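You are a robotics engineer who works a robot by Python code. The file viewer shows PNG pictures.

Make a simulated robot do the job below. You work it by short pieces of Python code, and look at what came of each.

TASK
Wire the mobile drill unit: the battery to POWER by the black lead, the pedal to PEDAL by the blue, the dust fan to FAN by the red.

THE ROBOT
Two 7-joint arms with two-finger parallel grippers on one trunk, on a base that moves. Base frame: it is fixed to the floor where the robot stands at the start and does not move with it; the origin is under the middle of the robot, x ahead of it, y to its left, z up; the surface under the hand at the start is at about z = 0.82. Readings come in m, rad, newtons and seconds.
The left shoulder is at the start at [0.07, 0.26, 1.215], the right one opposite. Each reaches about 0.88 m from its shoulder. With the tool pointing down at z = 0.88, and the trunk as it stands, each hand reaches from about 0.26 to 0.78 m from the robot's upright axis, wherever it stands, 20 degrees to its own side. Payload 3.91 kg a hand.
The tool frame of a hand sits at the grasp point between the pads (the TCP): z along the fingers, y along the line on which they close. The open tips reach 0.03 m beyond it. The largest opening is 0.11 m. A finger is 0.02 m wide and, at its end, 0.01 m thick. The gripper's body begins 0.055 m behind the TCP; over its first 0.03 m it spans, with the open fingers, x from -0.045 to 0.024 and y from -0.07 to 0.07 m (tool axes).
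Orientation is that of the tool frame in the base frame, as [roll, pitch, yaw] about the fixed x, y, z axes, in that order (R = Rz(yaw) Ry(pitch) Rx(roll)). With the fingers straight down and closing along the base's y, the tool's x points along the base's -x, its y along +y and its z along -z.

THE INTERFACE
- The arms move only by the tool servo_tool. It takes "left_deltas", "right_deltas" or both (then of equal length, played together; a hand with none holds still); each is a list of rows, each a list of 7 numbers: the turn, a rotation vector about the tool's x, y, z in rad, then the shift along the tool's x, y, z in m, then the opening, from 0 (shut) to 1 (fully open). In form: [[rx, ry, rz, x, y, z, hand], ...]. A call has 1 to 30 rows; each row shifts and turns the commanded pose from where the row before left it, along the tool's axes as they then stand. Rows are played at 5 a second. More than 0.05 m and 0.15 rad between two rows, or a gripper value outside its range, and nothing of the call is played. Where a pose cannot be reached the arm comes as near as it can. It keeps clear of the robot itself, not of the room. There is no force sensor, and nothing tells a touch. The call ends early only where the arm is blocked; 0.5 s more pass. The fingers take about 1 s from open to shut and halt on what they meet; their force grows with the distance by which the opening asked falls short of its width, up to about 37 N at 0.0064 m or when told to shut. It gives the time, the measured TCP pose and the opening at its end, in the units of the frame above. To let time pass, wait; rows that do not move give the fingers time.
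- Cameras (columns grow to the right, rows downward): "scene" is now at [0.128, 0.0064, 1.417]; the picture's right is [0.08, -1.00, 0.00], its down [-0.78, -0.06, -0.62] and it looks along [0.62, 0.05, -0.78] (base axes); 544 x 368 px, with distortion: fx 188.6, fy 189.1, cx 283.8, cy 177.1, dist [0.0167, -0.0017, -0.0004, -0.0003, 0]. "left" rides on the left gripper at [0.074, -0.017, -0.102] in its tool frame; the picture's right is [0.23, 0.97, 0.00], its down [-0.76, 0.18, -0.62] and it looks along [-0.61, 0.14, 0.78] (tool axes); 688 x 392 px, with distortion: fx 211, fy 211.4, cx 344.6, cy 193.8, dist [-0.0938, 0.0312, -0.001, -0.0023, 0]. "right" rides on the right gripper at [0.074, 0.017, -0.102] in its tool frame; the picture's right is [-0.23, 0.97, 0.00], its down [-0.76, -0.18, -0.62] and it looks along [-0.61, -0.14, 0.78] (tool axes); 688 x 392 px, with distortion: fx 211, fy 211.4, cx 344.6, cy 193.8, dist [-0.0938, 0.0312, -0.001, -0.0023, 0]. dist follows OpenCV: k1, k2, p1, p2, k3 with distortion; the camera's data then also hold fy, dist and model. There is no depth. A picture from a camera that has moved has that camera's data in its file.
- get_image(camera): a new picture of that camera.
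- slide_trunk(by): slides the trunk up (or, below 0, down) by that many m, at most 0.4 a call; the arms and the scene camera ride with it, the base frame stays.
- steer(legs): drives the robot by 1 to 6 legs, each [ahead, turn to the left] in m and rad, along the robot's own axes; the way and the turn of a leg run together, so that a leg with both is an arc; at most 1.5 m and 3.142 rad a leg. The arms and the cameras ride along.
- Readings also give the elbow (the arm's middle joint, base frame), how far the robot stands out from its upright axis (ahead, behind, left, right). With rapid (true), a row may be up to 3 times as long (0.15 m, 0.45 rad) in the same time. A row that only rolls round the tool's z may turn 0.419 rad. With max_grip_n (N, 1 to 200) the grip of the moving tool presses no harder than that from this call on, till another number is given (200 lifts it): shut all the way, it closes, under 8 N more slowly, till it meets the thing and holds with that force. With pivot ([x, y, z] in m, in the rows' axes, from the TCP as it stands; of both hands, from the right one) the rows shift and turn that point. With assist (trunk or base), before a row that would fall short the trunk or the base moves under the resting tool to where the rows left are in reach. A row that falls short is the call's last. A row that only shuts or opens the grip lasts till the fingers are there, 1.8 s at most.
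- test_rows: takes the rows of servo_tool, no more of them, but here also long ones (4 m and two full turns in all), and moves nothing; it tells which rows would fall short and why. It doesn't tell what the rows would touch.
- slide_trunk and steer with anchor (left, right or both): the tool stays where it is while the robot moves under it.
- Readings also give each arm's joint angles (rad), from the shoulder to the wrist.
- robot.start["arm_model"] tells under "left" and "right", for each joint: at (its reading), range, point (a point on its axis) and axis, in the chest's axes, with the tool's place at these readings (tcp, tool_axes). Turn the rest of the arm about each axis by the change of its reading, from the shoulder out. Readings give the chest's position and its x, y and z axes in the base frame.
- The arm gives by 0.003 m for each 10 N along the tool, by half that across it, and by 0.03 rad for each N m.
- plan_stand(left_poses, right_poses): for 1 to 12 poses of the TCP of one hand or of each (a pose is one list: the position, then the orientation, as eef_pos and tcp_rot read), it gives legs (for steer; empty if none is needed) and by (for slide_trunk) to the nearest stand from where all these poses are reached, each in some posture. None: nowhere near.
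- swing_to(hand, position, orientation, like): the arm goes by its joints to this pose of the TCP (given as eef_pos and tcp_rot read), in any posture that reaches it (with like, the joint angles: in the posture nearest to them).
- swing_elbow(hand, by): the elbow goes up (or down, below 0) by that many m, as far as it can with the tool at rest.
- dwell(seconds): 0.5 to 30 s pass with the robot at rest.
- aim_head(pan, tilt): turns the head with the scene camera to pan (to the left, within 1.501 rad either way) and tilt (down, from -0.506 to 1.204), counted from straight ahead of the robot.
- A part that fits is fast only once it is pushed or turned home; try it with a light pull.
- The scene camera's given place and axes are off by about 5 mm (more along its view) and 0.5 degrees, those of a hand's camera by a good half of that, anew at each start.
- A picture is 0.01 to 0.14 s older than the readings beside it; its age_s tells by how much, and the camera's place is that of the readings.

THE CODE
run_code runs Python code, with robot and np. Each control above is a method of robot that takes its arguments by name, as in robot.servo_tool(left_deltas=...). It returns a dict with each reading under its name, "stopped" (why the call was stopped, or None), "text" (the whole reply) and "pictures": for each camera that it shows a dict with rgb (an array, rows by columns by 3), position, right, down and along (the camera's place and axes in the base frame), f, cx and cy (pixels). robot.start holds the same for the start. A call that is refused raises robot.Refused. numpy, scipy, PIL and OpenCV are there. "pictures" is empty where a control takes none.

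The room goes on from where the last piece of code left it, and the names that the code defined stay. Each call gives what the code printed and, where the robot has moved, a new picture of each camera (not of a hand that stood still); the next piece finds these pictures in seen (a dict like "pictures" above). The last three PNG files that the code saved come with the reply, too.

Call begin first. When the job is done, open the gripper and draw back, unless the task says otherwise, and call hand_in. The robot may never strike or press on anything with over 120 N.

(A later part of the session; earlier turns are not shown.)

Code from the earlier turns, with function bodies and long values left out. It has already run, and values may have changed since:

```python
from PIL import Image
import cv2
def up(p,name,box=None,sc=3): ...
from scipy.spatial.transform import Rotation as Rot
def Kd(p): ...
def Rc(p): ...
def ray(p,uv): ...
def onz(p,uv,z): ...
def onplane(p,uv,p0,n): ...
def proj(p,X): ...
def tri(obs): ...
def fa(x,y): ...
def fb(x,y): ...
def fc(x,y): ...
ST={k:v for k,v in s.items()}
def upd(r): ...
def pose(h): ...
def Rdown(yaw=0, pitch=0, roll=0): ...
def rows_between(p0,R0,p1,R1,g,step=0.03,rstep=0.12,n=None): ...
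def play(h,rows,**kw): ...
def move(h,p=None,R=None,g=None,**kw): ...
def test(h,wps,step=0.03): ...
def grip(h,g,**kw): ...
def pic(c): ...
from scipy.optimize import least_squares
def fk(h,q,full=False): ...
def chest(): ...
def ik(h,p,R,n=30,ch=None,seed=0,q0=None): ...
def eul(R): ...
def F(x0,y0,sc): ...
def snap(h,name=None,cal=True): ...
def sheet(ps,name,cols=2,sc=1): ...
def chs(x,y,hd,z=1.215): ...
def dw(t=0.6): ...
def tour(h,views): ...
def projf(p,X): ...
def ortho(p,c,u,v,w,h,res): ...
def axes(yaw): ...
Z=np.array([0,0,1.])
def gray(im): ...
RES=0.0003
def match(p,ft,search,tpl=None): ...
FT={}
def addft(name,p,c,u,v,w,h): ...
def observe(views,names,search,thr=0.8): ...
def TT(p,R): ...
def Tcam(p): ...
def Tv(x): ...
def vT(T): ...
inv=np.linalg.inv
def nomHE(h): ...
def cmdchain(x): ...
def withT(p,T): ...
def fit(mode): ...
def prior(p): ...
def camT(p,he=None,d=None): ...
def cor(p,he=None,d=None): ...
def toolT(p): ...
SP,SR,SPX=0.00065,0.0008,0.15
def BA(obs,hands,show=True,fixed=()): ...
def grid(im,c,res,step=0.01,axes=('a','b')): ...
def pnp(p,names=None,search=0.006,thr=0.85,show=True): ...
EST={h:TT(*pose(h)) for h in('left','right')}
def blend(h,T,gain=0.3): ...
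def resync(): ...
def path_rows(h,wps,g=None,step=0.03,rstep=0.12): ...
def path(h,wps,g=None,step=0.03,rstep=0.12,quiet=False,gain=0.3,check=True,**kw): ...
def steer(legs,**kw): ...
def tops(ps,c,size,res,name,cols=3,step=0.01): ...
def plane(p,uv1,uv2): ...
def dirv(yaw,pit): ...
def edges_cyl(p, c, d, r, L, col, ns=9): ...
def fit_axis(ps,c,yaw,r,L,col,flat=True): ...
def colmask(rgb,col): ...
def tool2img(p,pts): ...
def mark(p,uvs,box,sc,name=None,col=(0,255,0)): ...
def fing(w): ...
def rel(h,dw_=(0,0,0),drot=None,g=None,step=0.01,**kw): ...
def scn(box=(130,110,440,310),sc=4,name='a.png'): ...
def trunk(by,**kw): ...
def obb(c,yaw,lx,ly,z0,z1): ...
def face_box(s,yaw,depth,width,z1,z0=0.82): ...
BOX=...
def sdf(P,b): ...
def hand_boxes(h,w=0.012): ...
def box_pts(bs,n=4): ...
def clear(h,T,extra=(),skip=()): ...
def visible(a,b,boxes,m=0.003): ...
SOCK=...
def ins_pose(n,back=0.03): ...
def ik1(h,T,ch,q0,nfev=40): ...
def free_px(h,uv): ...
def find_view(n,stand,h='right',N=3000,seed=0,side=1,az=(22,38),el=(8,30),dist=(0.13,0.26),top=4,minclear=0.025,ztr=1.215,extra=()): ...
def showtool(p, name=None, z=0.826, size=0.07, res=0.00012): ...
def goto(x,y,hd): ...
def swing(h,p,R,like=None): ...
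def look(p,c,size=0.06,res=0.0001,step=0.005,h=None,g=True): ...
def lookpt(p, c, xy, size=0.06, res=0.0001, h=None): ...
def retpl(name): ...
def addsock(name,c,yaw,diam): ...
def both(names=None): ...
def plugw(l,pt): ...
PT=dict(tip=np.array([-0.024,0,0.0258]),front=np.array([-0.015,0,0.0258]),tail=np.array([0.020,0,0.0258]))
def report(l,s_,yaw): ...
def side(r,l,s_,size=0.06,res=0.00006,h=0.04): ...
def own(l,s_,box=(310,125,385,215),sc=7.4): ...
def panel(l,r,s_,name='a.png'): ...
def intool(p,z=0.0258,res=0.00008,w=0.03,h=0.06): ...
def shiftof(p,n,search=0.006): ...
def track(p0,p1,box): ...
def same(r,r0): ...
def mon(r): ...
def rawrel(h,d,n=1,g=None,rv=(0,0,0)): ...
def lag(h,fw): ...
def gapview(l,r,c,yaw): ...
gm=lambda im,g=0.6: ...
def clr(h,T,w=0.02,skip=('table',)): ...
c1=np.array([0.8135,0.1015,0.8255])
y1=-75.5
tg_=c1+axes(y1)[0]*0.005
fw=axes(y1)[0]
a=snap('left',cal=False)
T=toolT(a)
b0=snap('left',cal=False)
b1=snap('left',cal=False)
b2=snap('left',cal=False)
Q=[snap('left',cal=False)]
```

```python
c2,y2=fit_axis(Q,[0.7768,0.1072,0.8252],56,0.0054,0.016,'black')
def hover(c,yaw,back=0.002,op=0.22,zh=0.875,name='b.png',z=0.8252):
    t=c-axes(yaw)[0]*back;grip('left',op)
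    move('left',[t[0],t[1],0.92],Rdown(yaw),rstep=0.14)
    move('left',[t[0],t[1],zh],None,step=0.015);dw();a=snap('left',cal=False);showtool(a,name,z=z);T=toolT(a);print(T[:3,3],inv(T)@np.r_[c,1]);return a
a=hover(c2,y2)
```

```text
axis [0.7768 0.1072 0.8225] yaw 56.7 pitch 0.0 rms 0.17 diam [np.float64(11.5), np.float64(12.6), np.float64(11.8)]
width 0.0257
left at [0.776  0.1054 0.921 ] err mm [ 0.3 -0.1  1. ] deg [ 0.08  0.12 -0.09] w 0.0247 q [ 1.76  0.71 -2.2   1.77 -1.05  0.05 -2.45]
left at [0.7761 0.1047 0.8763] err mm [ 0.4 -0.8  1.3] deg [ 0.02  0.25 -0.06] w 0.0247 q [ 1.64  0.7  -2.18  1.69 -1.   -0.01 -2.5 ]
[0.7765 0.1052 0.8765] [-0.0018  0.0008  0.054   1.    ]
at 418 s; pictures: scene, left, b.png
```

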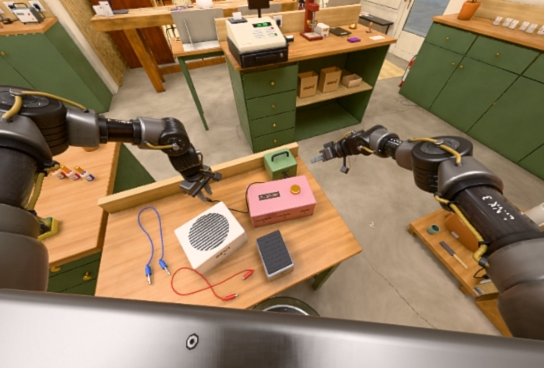

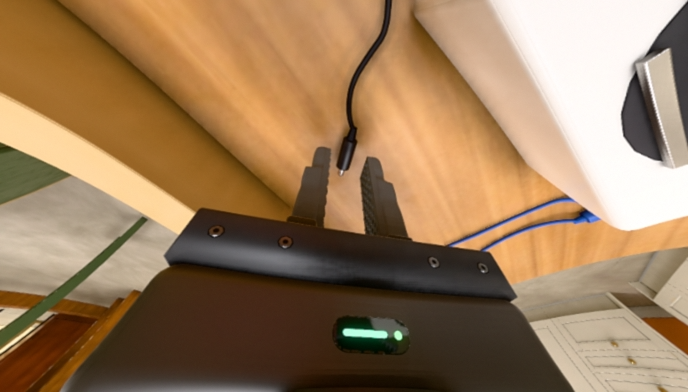

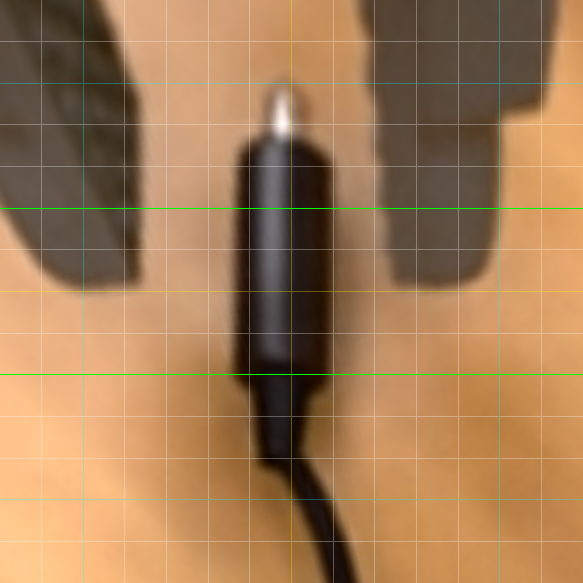

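```python
def take(a,dl=0.0,df=0.0,zt=0.8512):
    T=toolT(a);fw=-T[:3,0];lf=T[:3,1]
    rel('left',lf*dl+fw*df+Z*(zt-T[2,3]),step=0.007);dw();b0=snap('left',cal=False)
    grip('left',0.0,max_grip_n=200);dw();b1=snap('left',cal=False)
    rel('left',[0,0,0.03]);dw();b2=snap('left',cal=False)
    return b0,b1,b2
bs=take(a,dl=0.0009)
sheet([intool(p) for p in bs],'a.png',3)
path('left',[([0.775,0.10,0.955],None),([0.70,0.0,0.955],Rdown(35)),([0.62,-0.04,0.955],Rdown(20))],step=0.015);dw()
scn((170,130,330,290),5.5,'b.png')
```

```text
left at [0.7754 0.1058 0.8509] err mm [0.3 0.  0.8] deg [ 0.05  0.01 -0.04] w 0.0247 q [ 1.58  0.68 -2.19  1.64 -0.96 -0.03 -2.53]
width 0.0105
left at [0.7751 0.1053 0.8806] err mm [ 0.  -0.5  0.4] deg [-0.05  0.07 -0.04] w 0.0105 q [ 1.64  0.7  -2.17  1.7  -1.01 -0.01 -2.5 ]
left at [ 0.6206 -0.0406  0.9543] err mm [ 0.6 -0.6 -0.7] deg [ 0.09 -0.33  0.09] w 0.0105 q [ 1.77  0.35 -2.05  2.24 -1.14 -0.1  -2.3 ]
at 428 s; pictures: scene, left, a.png, b.png
```

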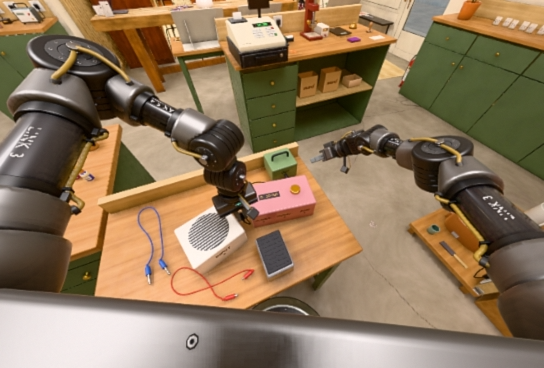

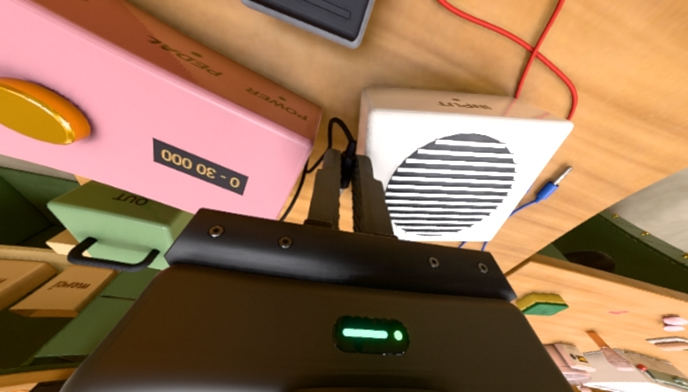

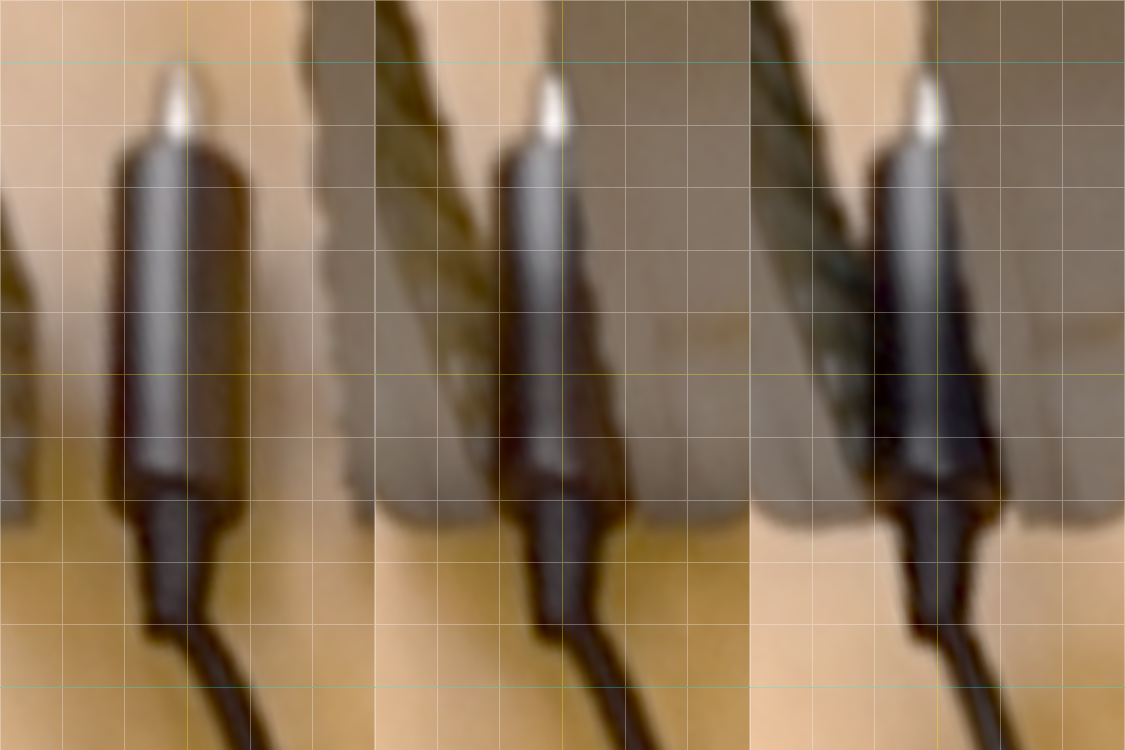

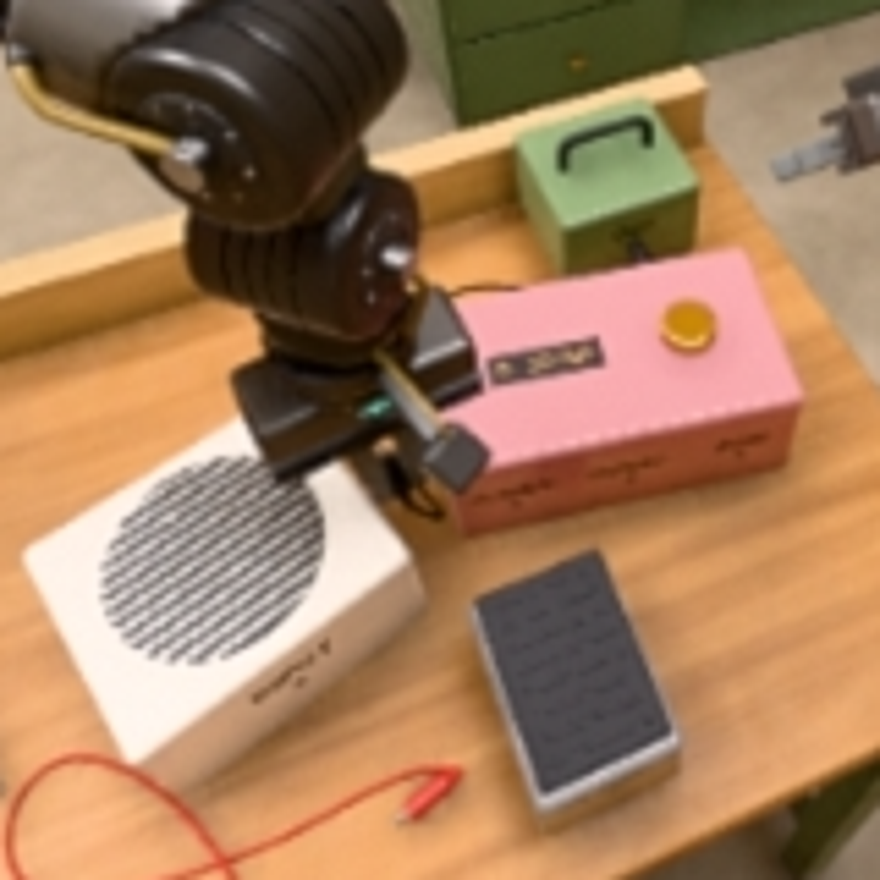

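```python
for n in('POWER','PEDAL','FAN'): SOCK[n]=(FT['s'+n]['c'].copy(),4.2)
SOCK['INPUT']=(FT['sINPUT']['c'].copy(),31.5)
print(np.degrees(np.arctan2(*(FT['sFAN']['c']-FT['sPOWER']['c'])[[0,1]]*[1,-1])))
stand=(ST['robot x, y, heading'][0],ST['robot x, y, heading'][1],np.degrees(ST['robot x, y, heading'][2]))
vp=find_view('POWER',stand,N=9000,az=(15,32),el=(8,32),dist=(0.15,0.32),top=6,minclear=0.02,ztr=ST['chest position'][2])
```

```text
4.0915915907585125
d 0.222 az 16 el 13 clear 0.021 [163.  78.] p [ 0.532  -0.2048  0.9405] z [-0.42  0.83 -0.37] x [ 0.29 -0.27 -0.92] m 0.65 [ 1.13  0.5  -1.59  1.75 -0.81  0.63  0.44]
d 0.240 az 29 el 9 clear 0.023 [215.  76.] p [ 0.5267 -0.2028  0.9411] z [-0.08  0.96 -0.27] x [ 0.13 -0.26 -0.96] m 0.57 [ 0.78  0.65 -1.27  1.95 -0.69  0.34  0.6 ]
d 0.234 az 19 el 15 clear 0.028 [150.  38.] p [ 0.5108 -0.2123  0.9427] z [-0.34  0.84 -0.43] x [ 0.47 -0.24 -0.85] m 0.60 [ 1.08  0.58 -1.53  1.91 -0.81  0.46  0.31]
d 0.243 az 16 el 12 clear 0.025 [321.  52.] p [ 0.5369 -0.2177  0.908 ] z [ 0.22  0.92 -0.32] x [ 0.93 -0.3  -0.2 ] m 0.49 [ 0.52  0.7  -1.09  2.03 -0.61  0.03 -0.66]
d 0.250 az 26 el 11 clear 0.021 [293. 182.] p [ 0.5525 -0.2101  0.8799] z [ 0.2   0.63 -0.75] x [ 0.27 -0.77 -0.57] m 0.42 [ 0.96  0.55 -1.48  2.1  -0.81 -0.44  0.67]
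d 0.256 az 30 el 9 clear 0.027 [230. 101.] p [ 0.5234 -0.212   0.9355] z [-0.06  0.94 -0.33] x [ 0.06 -0.33 -0.94] m 0.53 [ 0.79  0.68 -1.28  1.99 -0.7   0.27  0.68]
829 candidates
at 428 s; pictures: none, as the robot has not moved
```

```python
TV=vp[3][0][-1]
move('right',[0.82,-0.46,1.0],None)
Tm=EST['right'];rv=Rot.from_matrix(Tm[:3,:3].T@TV[:3,:3]).as_rotvec();print(rv)
move('right',[0.56,-0.40,1.02],TV[:3,:3])
path('right',[(TV[:3,3]+[0,-0.06,0.04],None),(TV[:3,3],None)],step=0.015)
sP=FT['sPOWER']['c'].copy();fP,rP=axes(4.15)
PT['tip']=np.array([-0.0252,0,0.0260]);PT['front']=np.array([-0.016,0,0.026]);PT['tail']=np.array([0.0193,0,0.026])
P0=sP-fP*0.0305+Z*0.026
path('left',[([0.595,-0.07,0.955],Rdown(10)),([P0[0],P0[1],0.95],Rdown(4.15))],step=0.01);dw()
l,r=both();report(l,sP,4.15)
Image.fromarray(look(r,sP-fP*0.02+Z*0.03,0.13,0.00013,0.01)).save('a.png')
print(clr('left',TT(P0,Rdown(4.15)),0.011))
```

```text
right at [ 0.8198 -0.4589  1.0036] err mm [-0.2  1.1  3.6] deg [ 0.1  -0.07  0.12] w 0.0002 q [ 1.65  0.57 -2.06  1.19 -0.39  0.63  1.88]
[-0.0744 -0.5889 -2.0771]
right at [ 0.56   -0.4     1.0189] err mm [ 0.   0.  -1.1] deg [ 0.33 -0.12 -0.11] w 0.0002 q [ 1.66  1.12 -2.23  2.06 -0.02  0.56 -0.3 ]
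right at [ 0.5382 -0.2181  0.9077] err mm [ 1.3 -0.4 -0.3] deg [ 0.25 -0.03 -0.14] w 0.0002 q [ 1.22  0.7  -2.14  2.09  0.18  0.04 -0.46]
left at [ 0.5971 -0.1081  0.9491] err mm [ 1.1 -0.6 -0.9] deg [0.14 0.18 0.12] w 0.0105 q [ 1.78  0.16 -2.    2.16 -1.13 -0.04 -2.44]
pnp [('PEDAL', 0.95), ('FAN', 0.95), ('INPUT', 0.98), ('sPEDAL', 0.99), ('sFAN', 0.98), ('sINPUT', 0.98)] shift mm [-0.23  0.43 -0.48] mrad [0.1 0.1 0.8] rms 0.05
pnp [('sPEDAL', 0.98)] shift mm [-0.01 -0.13 -0.46] mrad [0.1 0.1 0.1] rms 0.01
tip rel socket mm: fwd -4.83 right 0.07 up 64.32 | tool yaw err 0.09 pitch -0.17
{'pink': 19.5, 'fan': 35.6, 'pedal': 12.4}
at 440 s; pictures: scene, right, left, a.png
```

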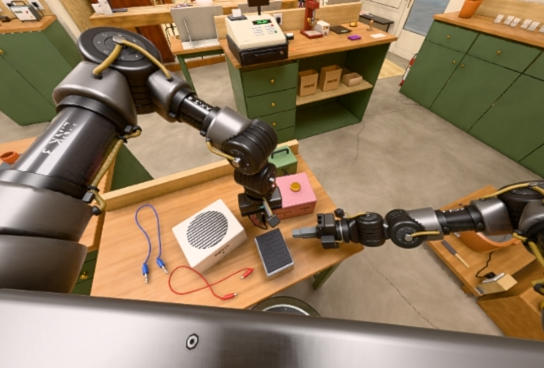

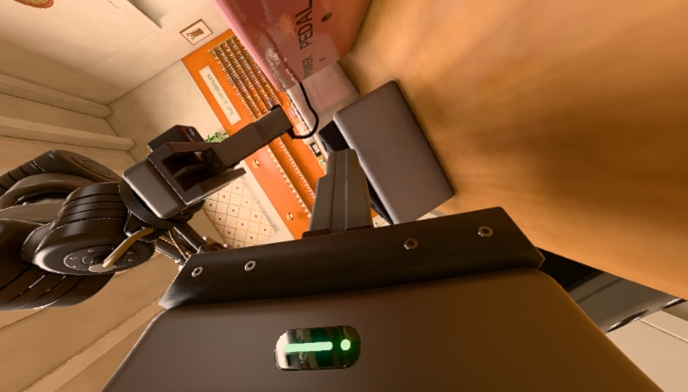

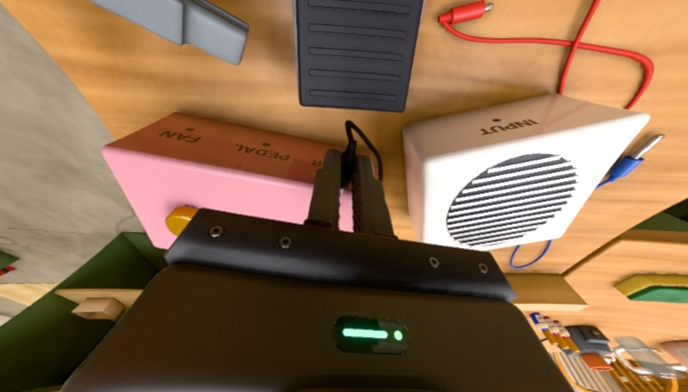

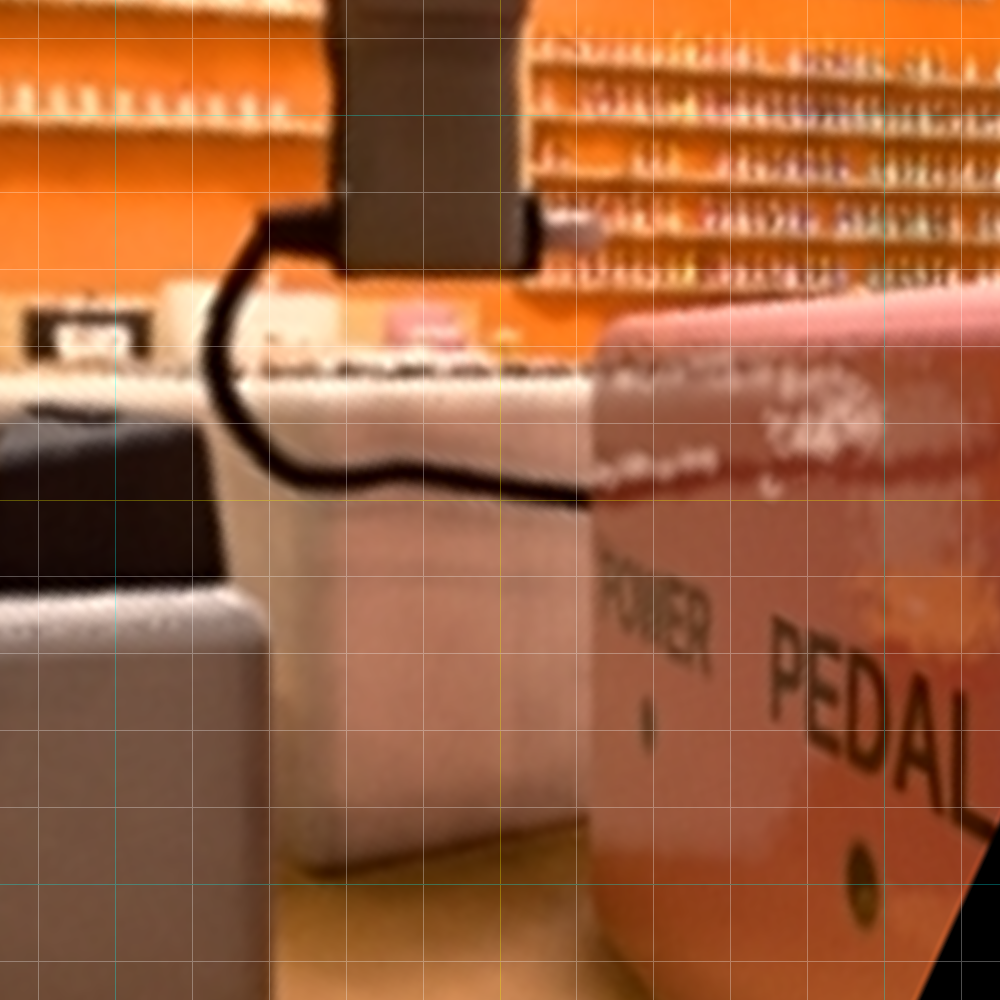

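```python
import inspect
INC=[0.2]
def match(p,ft,search,tpl=None):
    pc=cor(p);c=ft['c'];n=np.cross(ft['u'],ft['v'])
    d=c-pc['position'];dist=np.linalg.norm(d)
    if np.dot(d/dist,n)<INC[0] or dist>0.5: return None
    uv,z=projf(pc,c)
    if z<0.03 or not(5<uv[0]<p['rgb'].shape[1]-5 and 5<uv[1]<260): return None
    im=gray(ortho(p,c,ft['u'],ft['v'],ft['w']+2*search,ft['h']+2*search,RES))
    m=cv2.matchTemplate(im,ft['tpl'],cv2.TM_CCOEFF_NORMED);_,sc,_,(x,y)=cv2.minMaxLoc(m)
    if not(0<x<m.shape[1]-1 and 0<y<m.shape[0]-1): return None
    dx=0.5*(m[y,x-1]-m[y,x+1])/(m[y,x-1]-2*m[y,x]+m[y,x+1]);dy=0.5*(m[y-1,x]-m[y+1,x])/(m[y-1,x]-2*m[y,x]+m[y+1,x])
    X=c+(x+dx-(m.shape[1]-1)/2)*RES*ft['u']+(y+dy-(m.shape[0]-1)/2)*RES*ft['v']
    return projf(pc,X)[0],sc
PINK=['labL','labR','lab000','POWER','PEDAL','FAN','sPOWER','sPEDAL','sFAN'];FANF=['INPUT','sINPUT']
rel('left',-Z*0.035,step=0.007);dw();l,r=both(PINK+FANF);e=report(l,sP,4.15)
rel('left',-Z*e[2]-rP*e[1],step=0.006);dw();l,r=both(PINK+FANF);e=report(l,sP,4.15);panel(l,r,sP)
```

```text
left at [ 0.5965 -0.108   0.914 ] err mm [ 0.2 -0.3 -0.7] deg [0.09 0.24 0.09] w 0.0105 q [ 1.7   0.14 -2.04  2.11 -1.12 -0.11 -2.48]
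pnp [('PEDAL', 0.97), ('FAN', 0.98), ('sPEDAL', 0.99), ('sFAN', 0.99), ('INPUT', 0.98), ('sINPUT', 0.98)] shift mm [-0.14  0.08  0.54] mrad [-0.   0.2  0.4] rms 0.03
pnp [('sPOWER', 0.97), ('sPEDAL', 0.98)] shift mm [-0.14 -0.51 -0.33] mrad [-0.2 -0.2 -0. ] rms 0.12
tip rel socket mm: fwd -5.19 right 0.56 up 29.87 | tool yaw err 0.09 pitch -0.20
left at [ 0.5947 -0.1072  0.885 ] err mm [-1.6 -0.   0.2] deg [ 0.08  0.22 -0.04] w 0.0105 q [ 1.63  0.14 -2.07  2.07 -1.1  -0.17 -2.52]
pnp [('PEDAL', 0.98), ('FAN', 0.97), ('sPEDAL', 1.0), ('sFAN', 0.99), ('INPUT', 0.98), ('sINPUT', 0.99)] shift mm [ 0.44  0.03 -0.17] mrad [-0.  -0.3  0.3] rms 0.07
pnp [('sPEDAL', 0.95)] shift mm [-0.02 -0.15 -0.51] mrad [0.1 0.1 0.1] rms 0.01
tip rel socket mm: fwd -5.68 right -0.61 up -0.18 | tool yaw err 0.10 pitch -0.18
at 445 s; pictures: scene, left, a.png
```

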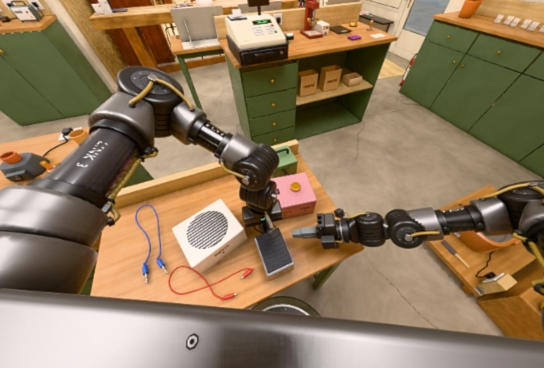

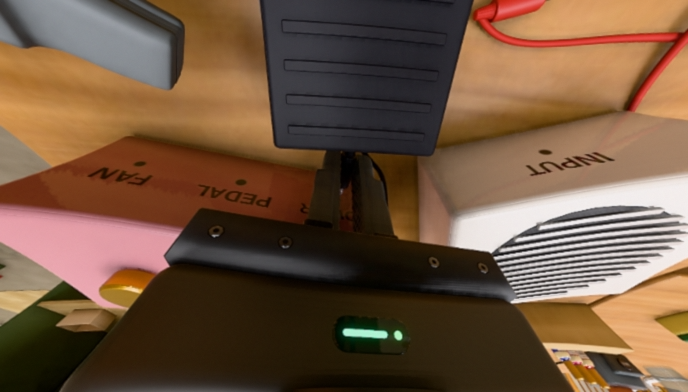

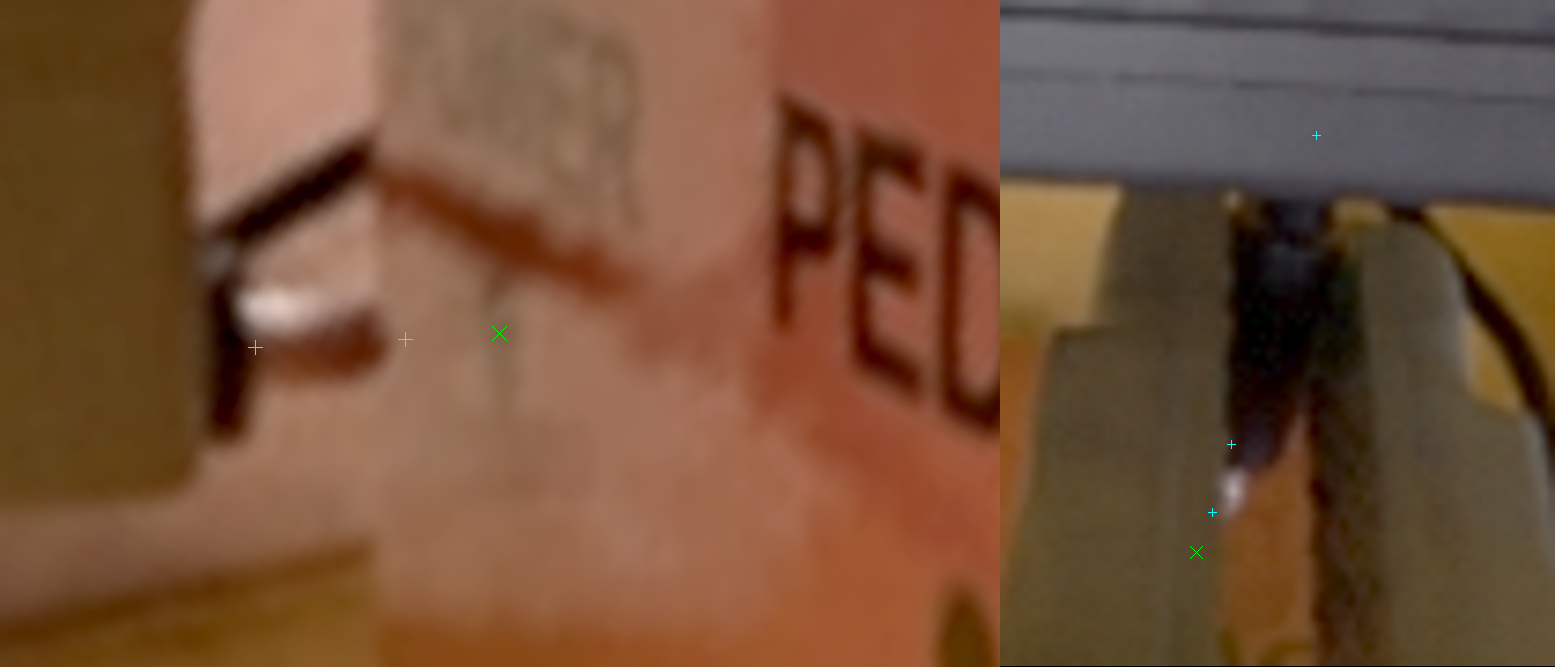

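```python
def meas(names,s_,yaw,rr=None):
    dw();l=snap('left',cal=False);pnp(l,names,0.004,show=False);r=snap('right',cal=False)
    if rr is not None: same(r,rr)
    return l,r,report(l,s_,yaw)
rref=r
rawrel('left',fP*0.0035+rP*0.0005+Z*0.0001,2);l,r,e=meas(PINK+FANF,sP,4.15,rref)
if max(abs(e[1]),abs(e[2]))>0.0003:
    rawrel('left',-rP*e[1]*0.8-Z*e[2]*0.8,1);l,r,e=meas(PINK+FANF,sP,4.15,rref)
panel(l,r,sP,'a.png')
if max(abs(e[1]),abs(e[2]))<0.0006:
    rawrel('left',fP*0.006,6);l,r,e=meas(PINK,sP,4.15,rref);print('lag',lag('left',fP));panel(l,r,sP,'b.png')
    l2=dict(l);l2['d']=np.zeros(6);pnp(l2,FANF);report(l2,sP,4.15)
```

```text
tip rel socket mm: fwd -1.98 right 0.47 up 0.54 | tool yaw err 0.12 pitch -0.17
tip rel socket mm: fwd -1.65 right -0.50 up -0.72 | tool yaw err 0.11 pitch -0.23
at 447 s; pictures: scene, left, a.png
```

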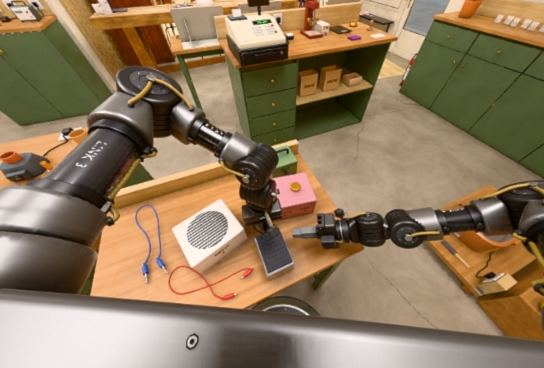

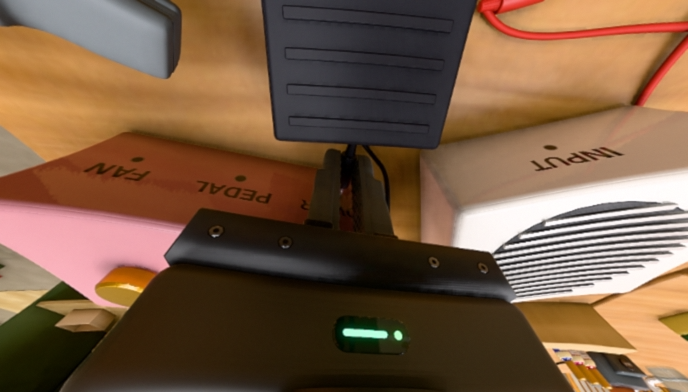

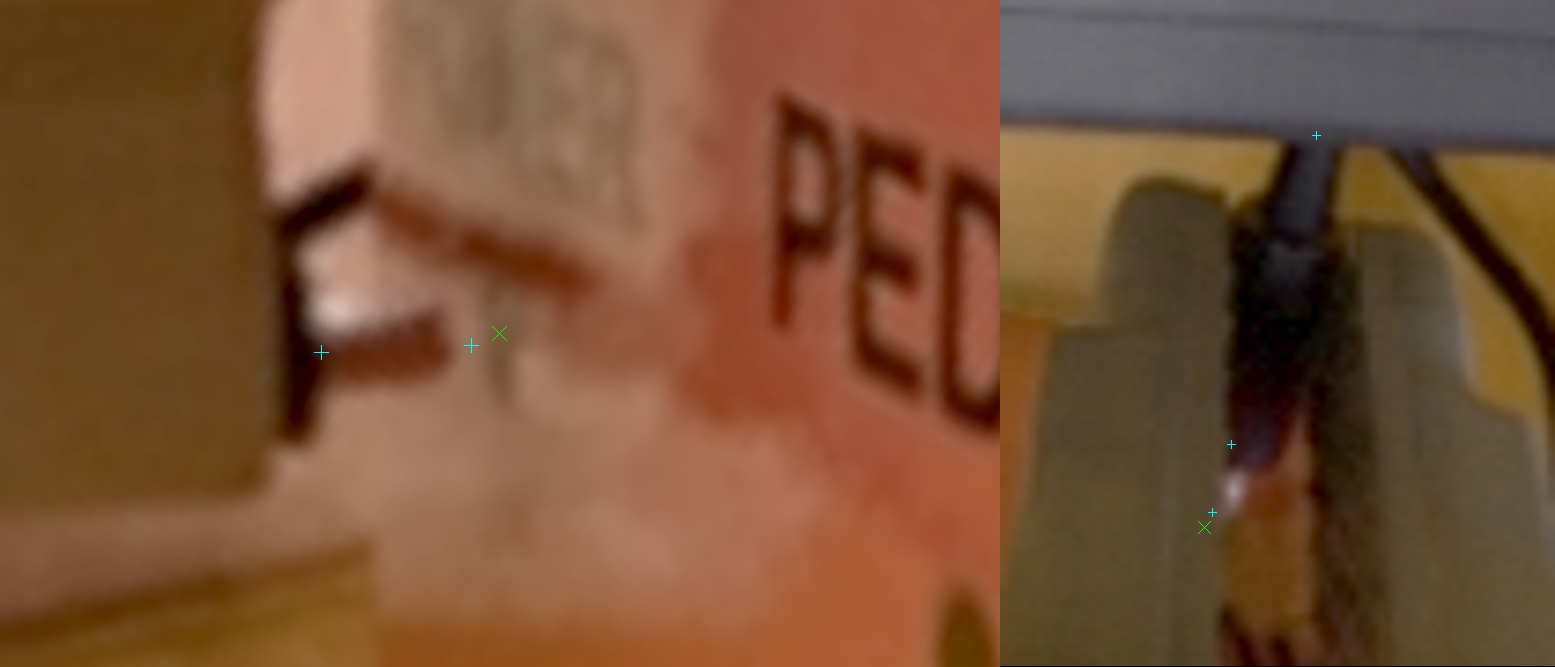

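```python
rawrel('left',rP*0.0003+Z*0.0003,1)
def rel2(l,names,s_,yaw):
    l2=dict(l);l2['d']=np.zeros(6);pnp(l2,names,0.008);return report(l2,s_,yaw)
rawrel('left',fP*0.006,6);l,r,e=meas(PINK,sP,4.15,rref);print('lag',lag('left',fP));panel(l,r,sP,'a.png');rel2(l,FANF,sP,4.15);rel2(l,PINK,sP,4.15)
print(track(rref,r,(300,10,335,50)),track(rref,r,(345,85,440,190)))
```

```text
tip rel socket mm: fwd 2.94 right 0.17 up -0.62 | tool yaw err 0.19 pitch -0.47
lag 0.1
pnp [('INPUT', 0.98), ('sINPUT', 0.99)] shift mm [-0.22  0.32  0.28] mrad [-0.   0.2  0.1] rms 0.06
tip rel socket mm: fwd 3.29 right 0.19 up -0.54 | tool yaw err 0.22 pitch -0.47
pnp [('PEDAL', 0.98), ('FAN', 0.98), ('sPEDAL', 1.0), ('sFAN', 0.99)] shift mm [-0.57  0.35  0.2 ] mrad [ 0.  -0.1  0.5] rms 0.07
tip rel socket mm: fwd 2.94 right 0.17 up -0.62 | tool yaw err 0.19 pitch -0.47
(0.19, -0.62, 0.89) (-0.05, -0.46, 0.97)
at 450 s; pictures: scene, left, a.png
```

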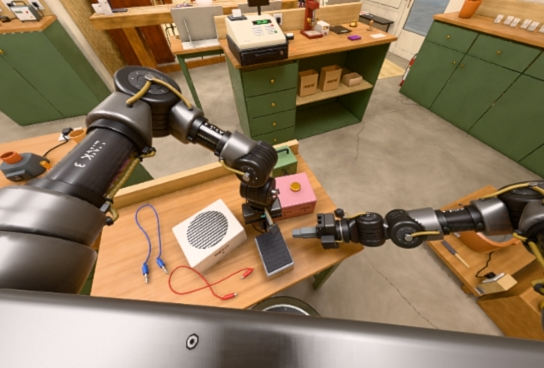

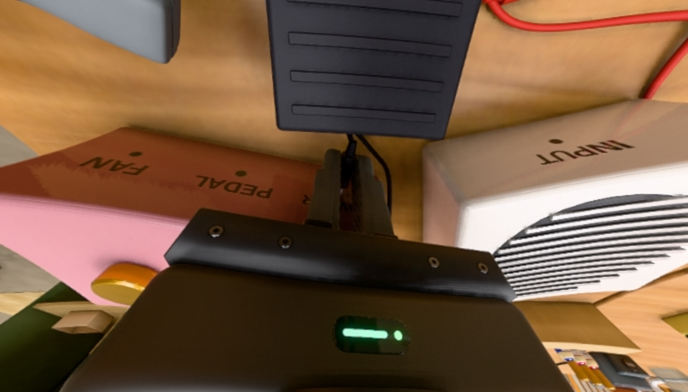

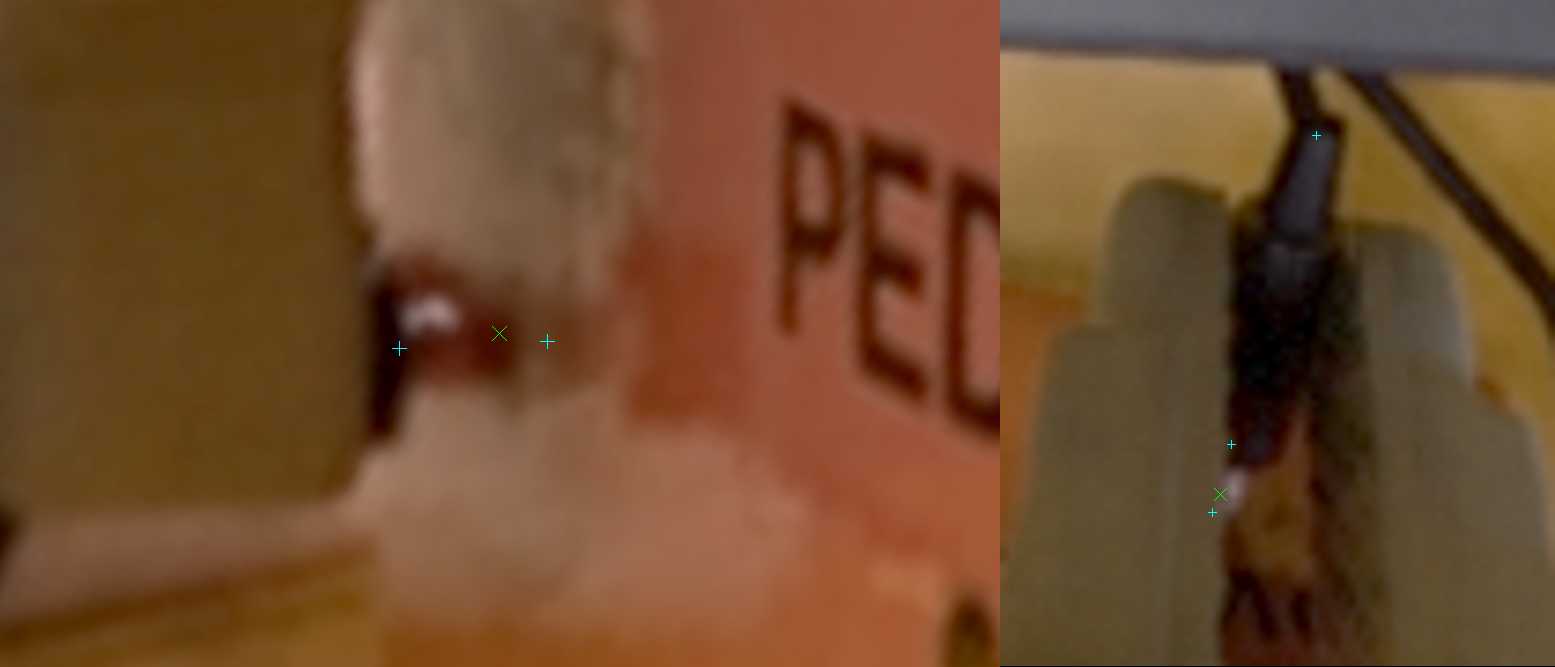

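```python
def pnpw(p,names,search=0.01,sp=0.01,sr=0.002,thr=0.85):
    q=dict(p);prior(p);q['T0']=p['T0'];q['d']=np.zeros(6)
    for it in range(2):
        obs=observe([q],names,search if it==0 else 0.003,thr)
        if not obs: return None
        def res(d):
            c=cor(q,None,d);e=(projf(c,np.array([FT[o[1]]['c'] for o in obs]))[0]-np.array([o[2] for o in obs])).ravel()/SPX
            dw_=q['T0'][:3,:3]@d[:3]
            return np.r_[np.sign(e)*np.sqrt(8*(np.sqrt(1+e*e/4)-1)),dw_/np.array([sp,sp,SP]),d[3:]/sr]
        q['d']=least_squares(res,q['d'],x_scale=0.001).x
    q['n']=[o[1] for o in obs];return q
def depth(l,names,s_,yaw,tag):
    q=pnpw(l,names)
    if q is None: print(tag,'none');return None
    print(tag,len(q['n']),end=' ');return report(q,s_,yaw)
for d in (0.003,0.003,0.003):
    rawrel('left',fP*d,3);dw();l=snap('left',cal=False);depth(l,PINK,sP,4.15,'unit');depth(l,FANF,sP,4.15,'fan ');print('lag',lag('left',fP))
r=same(snap('right',cal=False),rref);panel(l,r,sP,'a.png')
```

```text
unit 4 tip rel socket mm: fwd 5.18 right 0.28 up -0.97 | tool yaw err 0.23 pitch -0.64
fan  2 tip rel socket mm: fwd 5.49 right -0.19 up -0.52 | tool yaw err 0.12 pitch -0.62
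lag 0.9
unit 4 tip rel socket mm: fwd 6.67 right 0.63 up -1.74 | tool yaw err 0.53 pitch -0.67
fan  2 tip rel socket mm: fwd 7.94 right -1.62 up -1.01 | tool yaw err 0.23 pitch -0.63
lag 3.4
unit 4 tip rel socket mm: fwd 9.15 right 1.04 up -2.45 | tool yaw err 0.77 pitch -0.65
fan  2 tip rel socket mm: fwd 11.29 right -2.16 up -1.34 | tool yaw err 0.26 pitch -0.59
lag 3.7
at 454 s; pictures: scene, left, a.png
```

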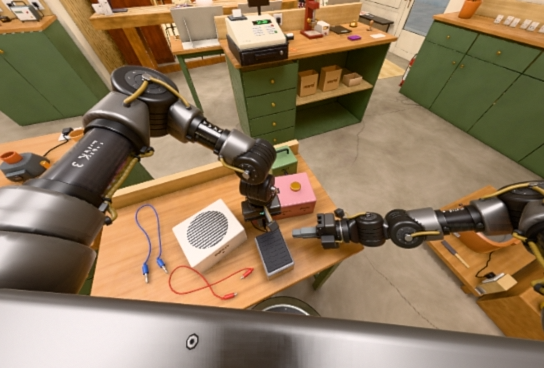

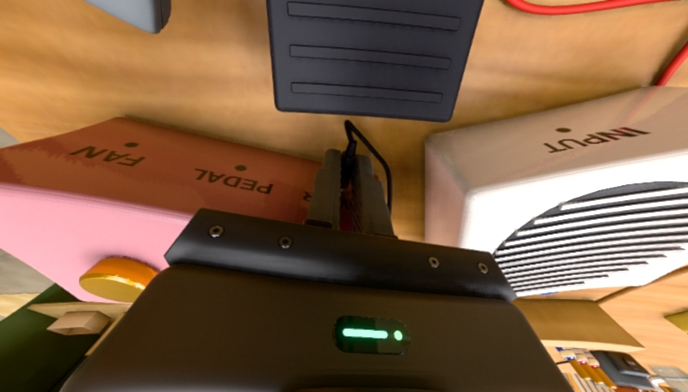

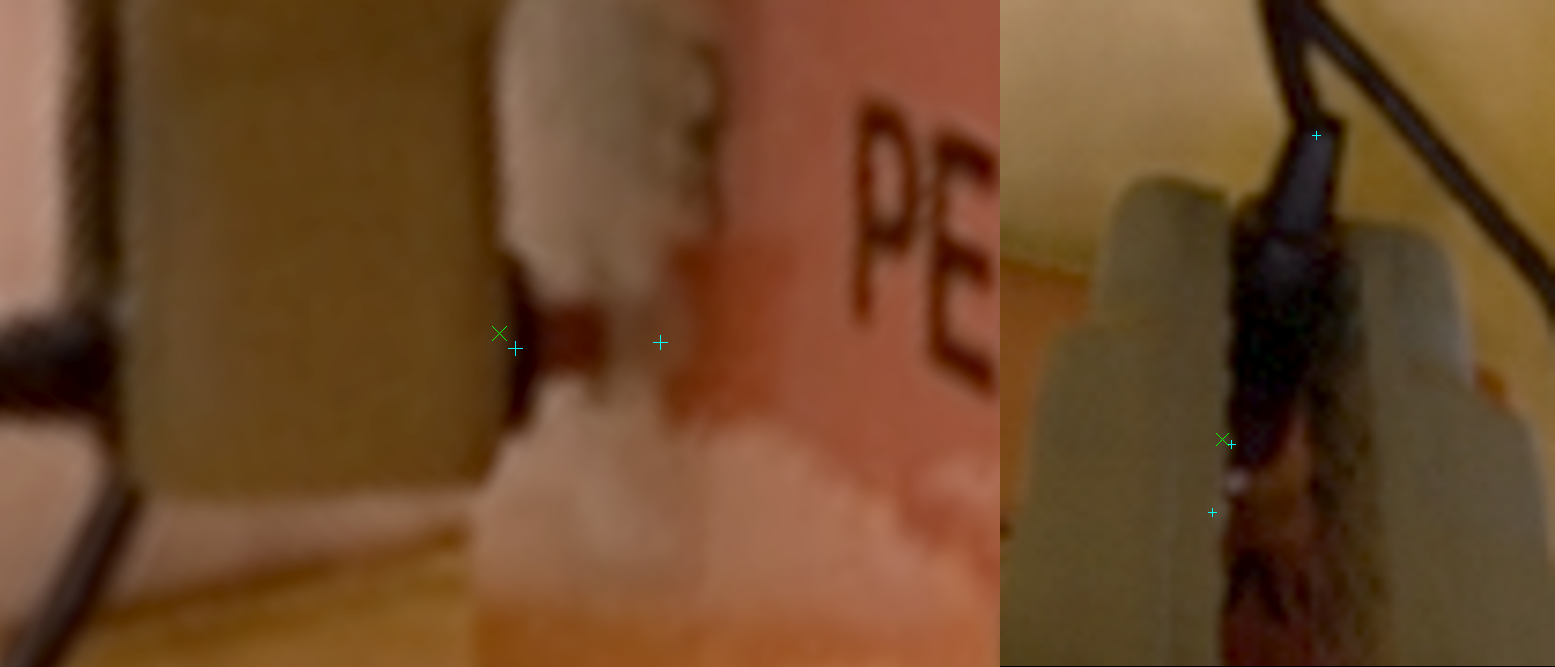

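```python
rawrel('left',-fP*0.003,3);dw();l=snap('left',cal=False);r=snap('right',cal=False)
def moved(ps,names,pivot,search=0.012,apply=True,thr=0.85,extra=()):
    # planar motion of a box from its features, camera poses taken as given
    obs=observe(ps,names,search,thr);pv=np.array(pivot,float)
    def tf(x,c): return Rot.from_rotvec([0,0,x[2]]).apply(c-pv)+pv+[x[0],x[1],0]
    def res(x): return np.concatenate([projf(cor(p),tf(x,FT[n]['c']))[0]-uv for p,n,uv,sc in obs]+[[x[2]*3]])
    o=least_squares(res,np.zeros(3),x_scale=0.001,loss='soft_l1',f_scale=0.7);x=o.x
    print('moved mm',np.round(x[:2]*1e3,2),'deg',round(np.degrees(x[2]),2),'n',len(obs),'rms',round(float(np.sqrt(np.mean(o.fun**2))),2),[o_[1] for o_ in obs])
    if apply:
        Rz=Rot.from_rotvec([0,0,x[2]])
        for n in list(names)+list(extra):
            ft=FT[n];ft['c']=tf(x,ft['c']);ft['u']=Rz.apply(ft['u']);ft['v']=Rz.apply(ft['v']);ft['ref']=None
    return x
pnp(l,FANF)
x=moved([l,r],PINK,sP)
YP=4.15+np.degrees(x[2]);sP=FT['sPOWER']['c'].copy();fP,rP=axes(YP);report(l,sP,YP)
def setpink():
    BOX['pink']=face_box(FT['sPEDAL']['c'],YP,0.129,0.228,0.915);k=FT['sPEDAL']['c']+axes(YP)[0]*0.068+axes(YP)[1]*0.056;BOX['knob']=obb(k,0,0.042,0.042,0.91,0.935)
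    for n in('POWER','PEDAL','FAN'): SOCK[n]=(FT['s'+n]['c'].copy(),YP)
setpink()
def find_press(pt,N=600,top=6,maxlean=25,seed=0,skip=(),TL=None,ch=None):
    rng=np.random.default_rng(seed);TL=EST['left'] if TL is None else TL;ob=[(TL@T,hh) for T,hh in hand_boxes('left')];out=[]
    P=box_pts(hand_boxes('right',0.0),6)
    for i in range(N):
        yw,pi_,ro=rng.uniform(0,360),rng.uniform(-maxlean,maxlean),rng.uniform(-maxlean,maxlean)
        R=Rdown(yw,pi_,ro)
        if R[2,2]>-np.cos(np.radians(maxlean)): continue
        T=TT(np.array(pt)-R[:,2]*0.03,R);W=P@R.T+T[:3,3]
        c=min(sdf(W,b).min() for b in ob);c2=min(sdf(W,b).min() for k,b in BOX.items() if k not in skip)
        if c>0.03 and c2>0.015: out.append((np.degrees(np.arccos(-R[2,2]))-300*min(c,0.06),c,c2,(yw,pi_,ro),T))
    out.sort(key=lambda z:z[0]);res=[];ch=chest() if ch is None else ch
    for o in out[:50]:
        m,q=max((ik1('right',o[-1],ch,[1.6,0.3,-2,1.3,-1.1,0.3,j],25) for j in(1.5,-1.5)),key=lambda z:z[0])
        if m>0.18:
            res.append(o[-1]);print(np.round(o[1:3],3),np.round(o[3]),round(m,2),np.round(q,2))
            if len(res)>=top:break
    return res
pp=FT['sPOWER']['c']+fP*0.112+rP*0.02;pp[2]=0.915;print(pp)
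pr=find_press(pp,skip=('pink',))
```

```text
pnp [('INPUT', 0.97), ('sINPUT', 0.98)] shift mm [0.89 0.4  0.45] mrad [-0.2  0.   0.3] rms 0.08
moved mm [5.42 2.25] deg -1.86 n 5 rms 0.19 ['PEDAL', 'FAN', 'sPEDAL', 'sFAN', 'sPEDAL']
tip rel socket mm: fwd 5.63 right 0.29 up -0.84 | tool yaw err 2.16 pitch -0.24
[ 0.7445 -0.1186  0.915 ]
at 455 s; pictures: scene
```

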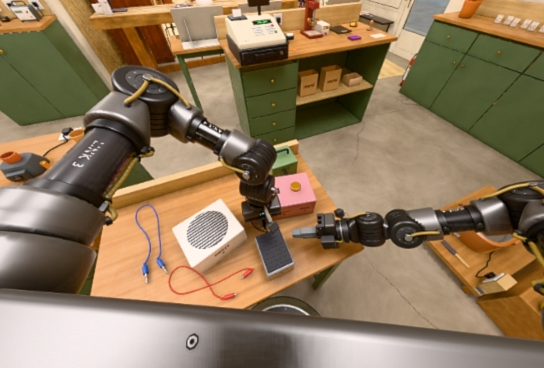

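```python
def find_press(pt,N=600,top=6,maxlean=25,seed=0,skip=(),TL=None,ch=None,cmin=0.025,c2min=0.015):
    rng=np.random.default_rng(seed);TL=EST['left'] if TL is None else TL;ob=[(TL@T,hh) for T,hh in hand_boxes('left')];out=[]
    P=box_pts(hand_boxes('right',0.0),6)
    for i in range(N):
        yw,pi_,ro=rng.uniform(0,360),rng.uniform(-maxlean,maxlean),rng.uniform(-maxlean,maxlean)
        R=Rdown(yw,pi_,ro)
        if R[2,2]>-np.cos(np.radians(maxlean)): continue
        T=TT(np.array(pt)-R[:,2]*0.03,R);W=P@R.T+T[:3,3]
        c=min(sdf(W,b).min() for b in ob);c2=min(sdf(W,b).min() for k,b in BOX.items() if k not in skip)
        if c>cmin and c2>c2min: out.append((np.degrees(np.arccos(-R[2,2]))-300*min(c,0.06),c,c2,(yw,pi_,ro),T))
    out.sort(key=lambda z:z[0]);res=[];ch=chest() if ch is None else ch;print(len(out),'free')
    for o in out[:60]:
        m,q=max((ik1('right',o[-1],ch,[1.6,0.3,-2,1.3,-1.1,0.3,j],25) for j in(1.5,-1.5)),key=lambda z:z[0])
        if m>0.12:
            res.append(o[-1]);print(np.round(o[1:3],3),np.round(o[3]),'z',np.round(o[-1][:3,2],2),round(m,2),np.round(q,2))
            if len(res)>=top:break
    return res
PR={}
for a_,b_ in[(0.112,0.05),(0.112,0.08),(0.112,0.17)]:
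    pp=FT['sPOWER']['c']+fP*a_+rP*b_;pp[2]=0.915;print(pp);PR[b_]=find_press(pp,N=1500,skip=('pink',),maxlean=32,top=4)
```

```text
[ 0.7457 -0.1486  0.915 ]
232 free
[ 0.7469 -0.1785  0.915 ]
260 free
[0.026 0.017] [171.   2.  -3.] z [-0.02  0.06 -1.  ] 0.19 [ 1.69 -0.22 -2.02  1.1  -1.14  0.36 -0.3 ]
[0.045 0.017] [177.  11.  -8.] z [-0.18  0.15 -0.97] 0.13 [ 1.69 -0.27 -2.19  0.91 -1.05  0.72 -0.47]
[0.036 0.019] [145.  13.  -4.] z [-0.15  0.18 -0.97] 0.19 [ 1.68 -0.21 -2.1   0.98 -1.06  0.61  0.1 ]
[0.034 0.016] [303. -14.   1.] z [-0.11  0.21 -0.97] 0.23 [ 1.72 -0.17 -2.16  1.11 -0.9   0.58 -2.54]
[ 0.7505 -0.2685  0.915 ]
556 free
[0.066 0.017] [119.   1.  -1.] z [-0.    0.02 -1.  ] 0.36 [ 1.72 -0.04 -2.07  1.25 -1.11  0.31  0.57]
[0.073 0.019] [132.   3.  -1.] z [-0.03  0.05 -1.  ] 0.36 [ 1.72 -0.03 -2.08  1.22 -1.1   0.36  0.32]
[0.075 0.018] [128.   4.   0.] z [-0.05  0.06 -1.  ] 0.36 [ 1.72 -0.04 -2.09  1.19 -1.1   0.4   0.36]
[0.077 0.019] [130.   5.   2.] z [-0.08  0.05 -1.  ] 0.33 [ 1.72 -0.07 -2.12  1.14 -1.11  0.45  0.31]
at 455 s; pictures: none, as the robot has not moved
```

```python
def turn_about(h,piv,deg,extra=(0,0,0),n=2):
    rv=np.array([0,0,np.radians(deg)]);v=EST[h][:3,3]-piv
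    return rawrel(h,Rot.from_rotvec(rv).apply(v)-v+np.array(extra),n,rv=rv)
turn_about('left',sP,-2.0,Z*0.0004)
pp=FT['sPOWER']['c']+fP*0.112+rP*0.08;pp[2]=0.915
Rp=Rdown(160,7,-5);Tp=TT(pp-Rp[:,2]*0.03,Rp)
move('right',EST['right'][:3,3]+[0,-0.09,0.05],None,step=0.02)
path('right',[([0.62,-0.40,1.06],Rp),([0.76,-0.32,1.03],None),(Tp[:3,3]+Z*0.06,None),(Tp[:3,3]+Z*0.012,None)],step=0.02);dw()
r=snap('right',cal=False);pnp(r,PINK);T=toolT(r);print(T[:3,3]+T[:3,2]*0.03)
l=snap('left',cal=False);pnp(l,PINK+FANF);report(l,sP,YP)
```

```text
right at [ 0.5371 -0.3059  0.9589] err mm [-0.2  1.9  1. ] deg [ 0.14 -0.13 -0.1 ] w 0.0002 q [ 1.32  0.94 -2.11  2.12  0.05  0.26 -0.44]
right at [ 0.7481 -0.1827  0.9553] err mm [-1.3 -0.5 -1.4] deg [-0.13  0.1  -0.26] w 0.0002 q [ 1.77 -0.23 -2.22  1.12 -0.91  0.59  0.01]
no features
[ 0.7461 -0.1785  0.9256]
pnp [('PEDAL', 0.97), ('FAN', 0.98), ('sPEDAL', 0.99), ('sFAN', 0.99), ('INPUT', 0.97), ('sINPUT', 0.99)] shift mm [0.   0.35 0.68] mrad [-0.2 -0.8  0.7] rms 0.11
tip rel socket mm: fwd 5.29 right 0.35 up -0.90 | tool yaw err -0.02 pitch -0.21
at 465 s; pictures: scene, right
```

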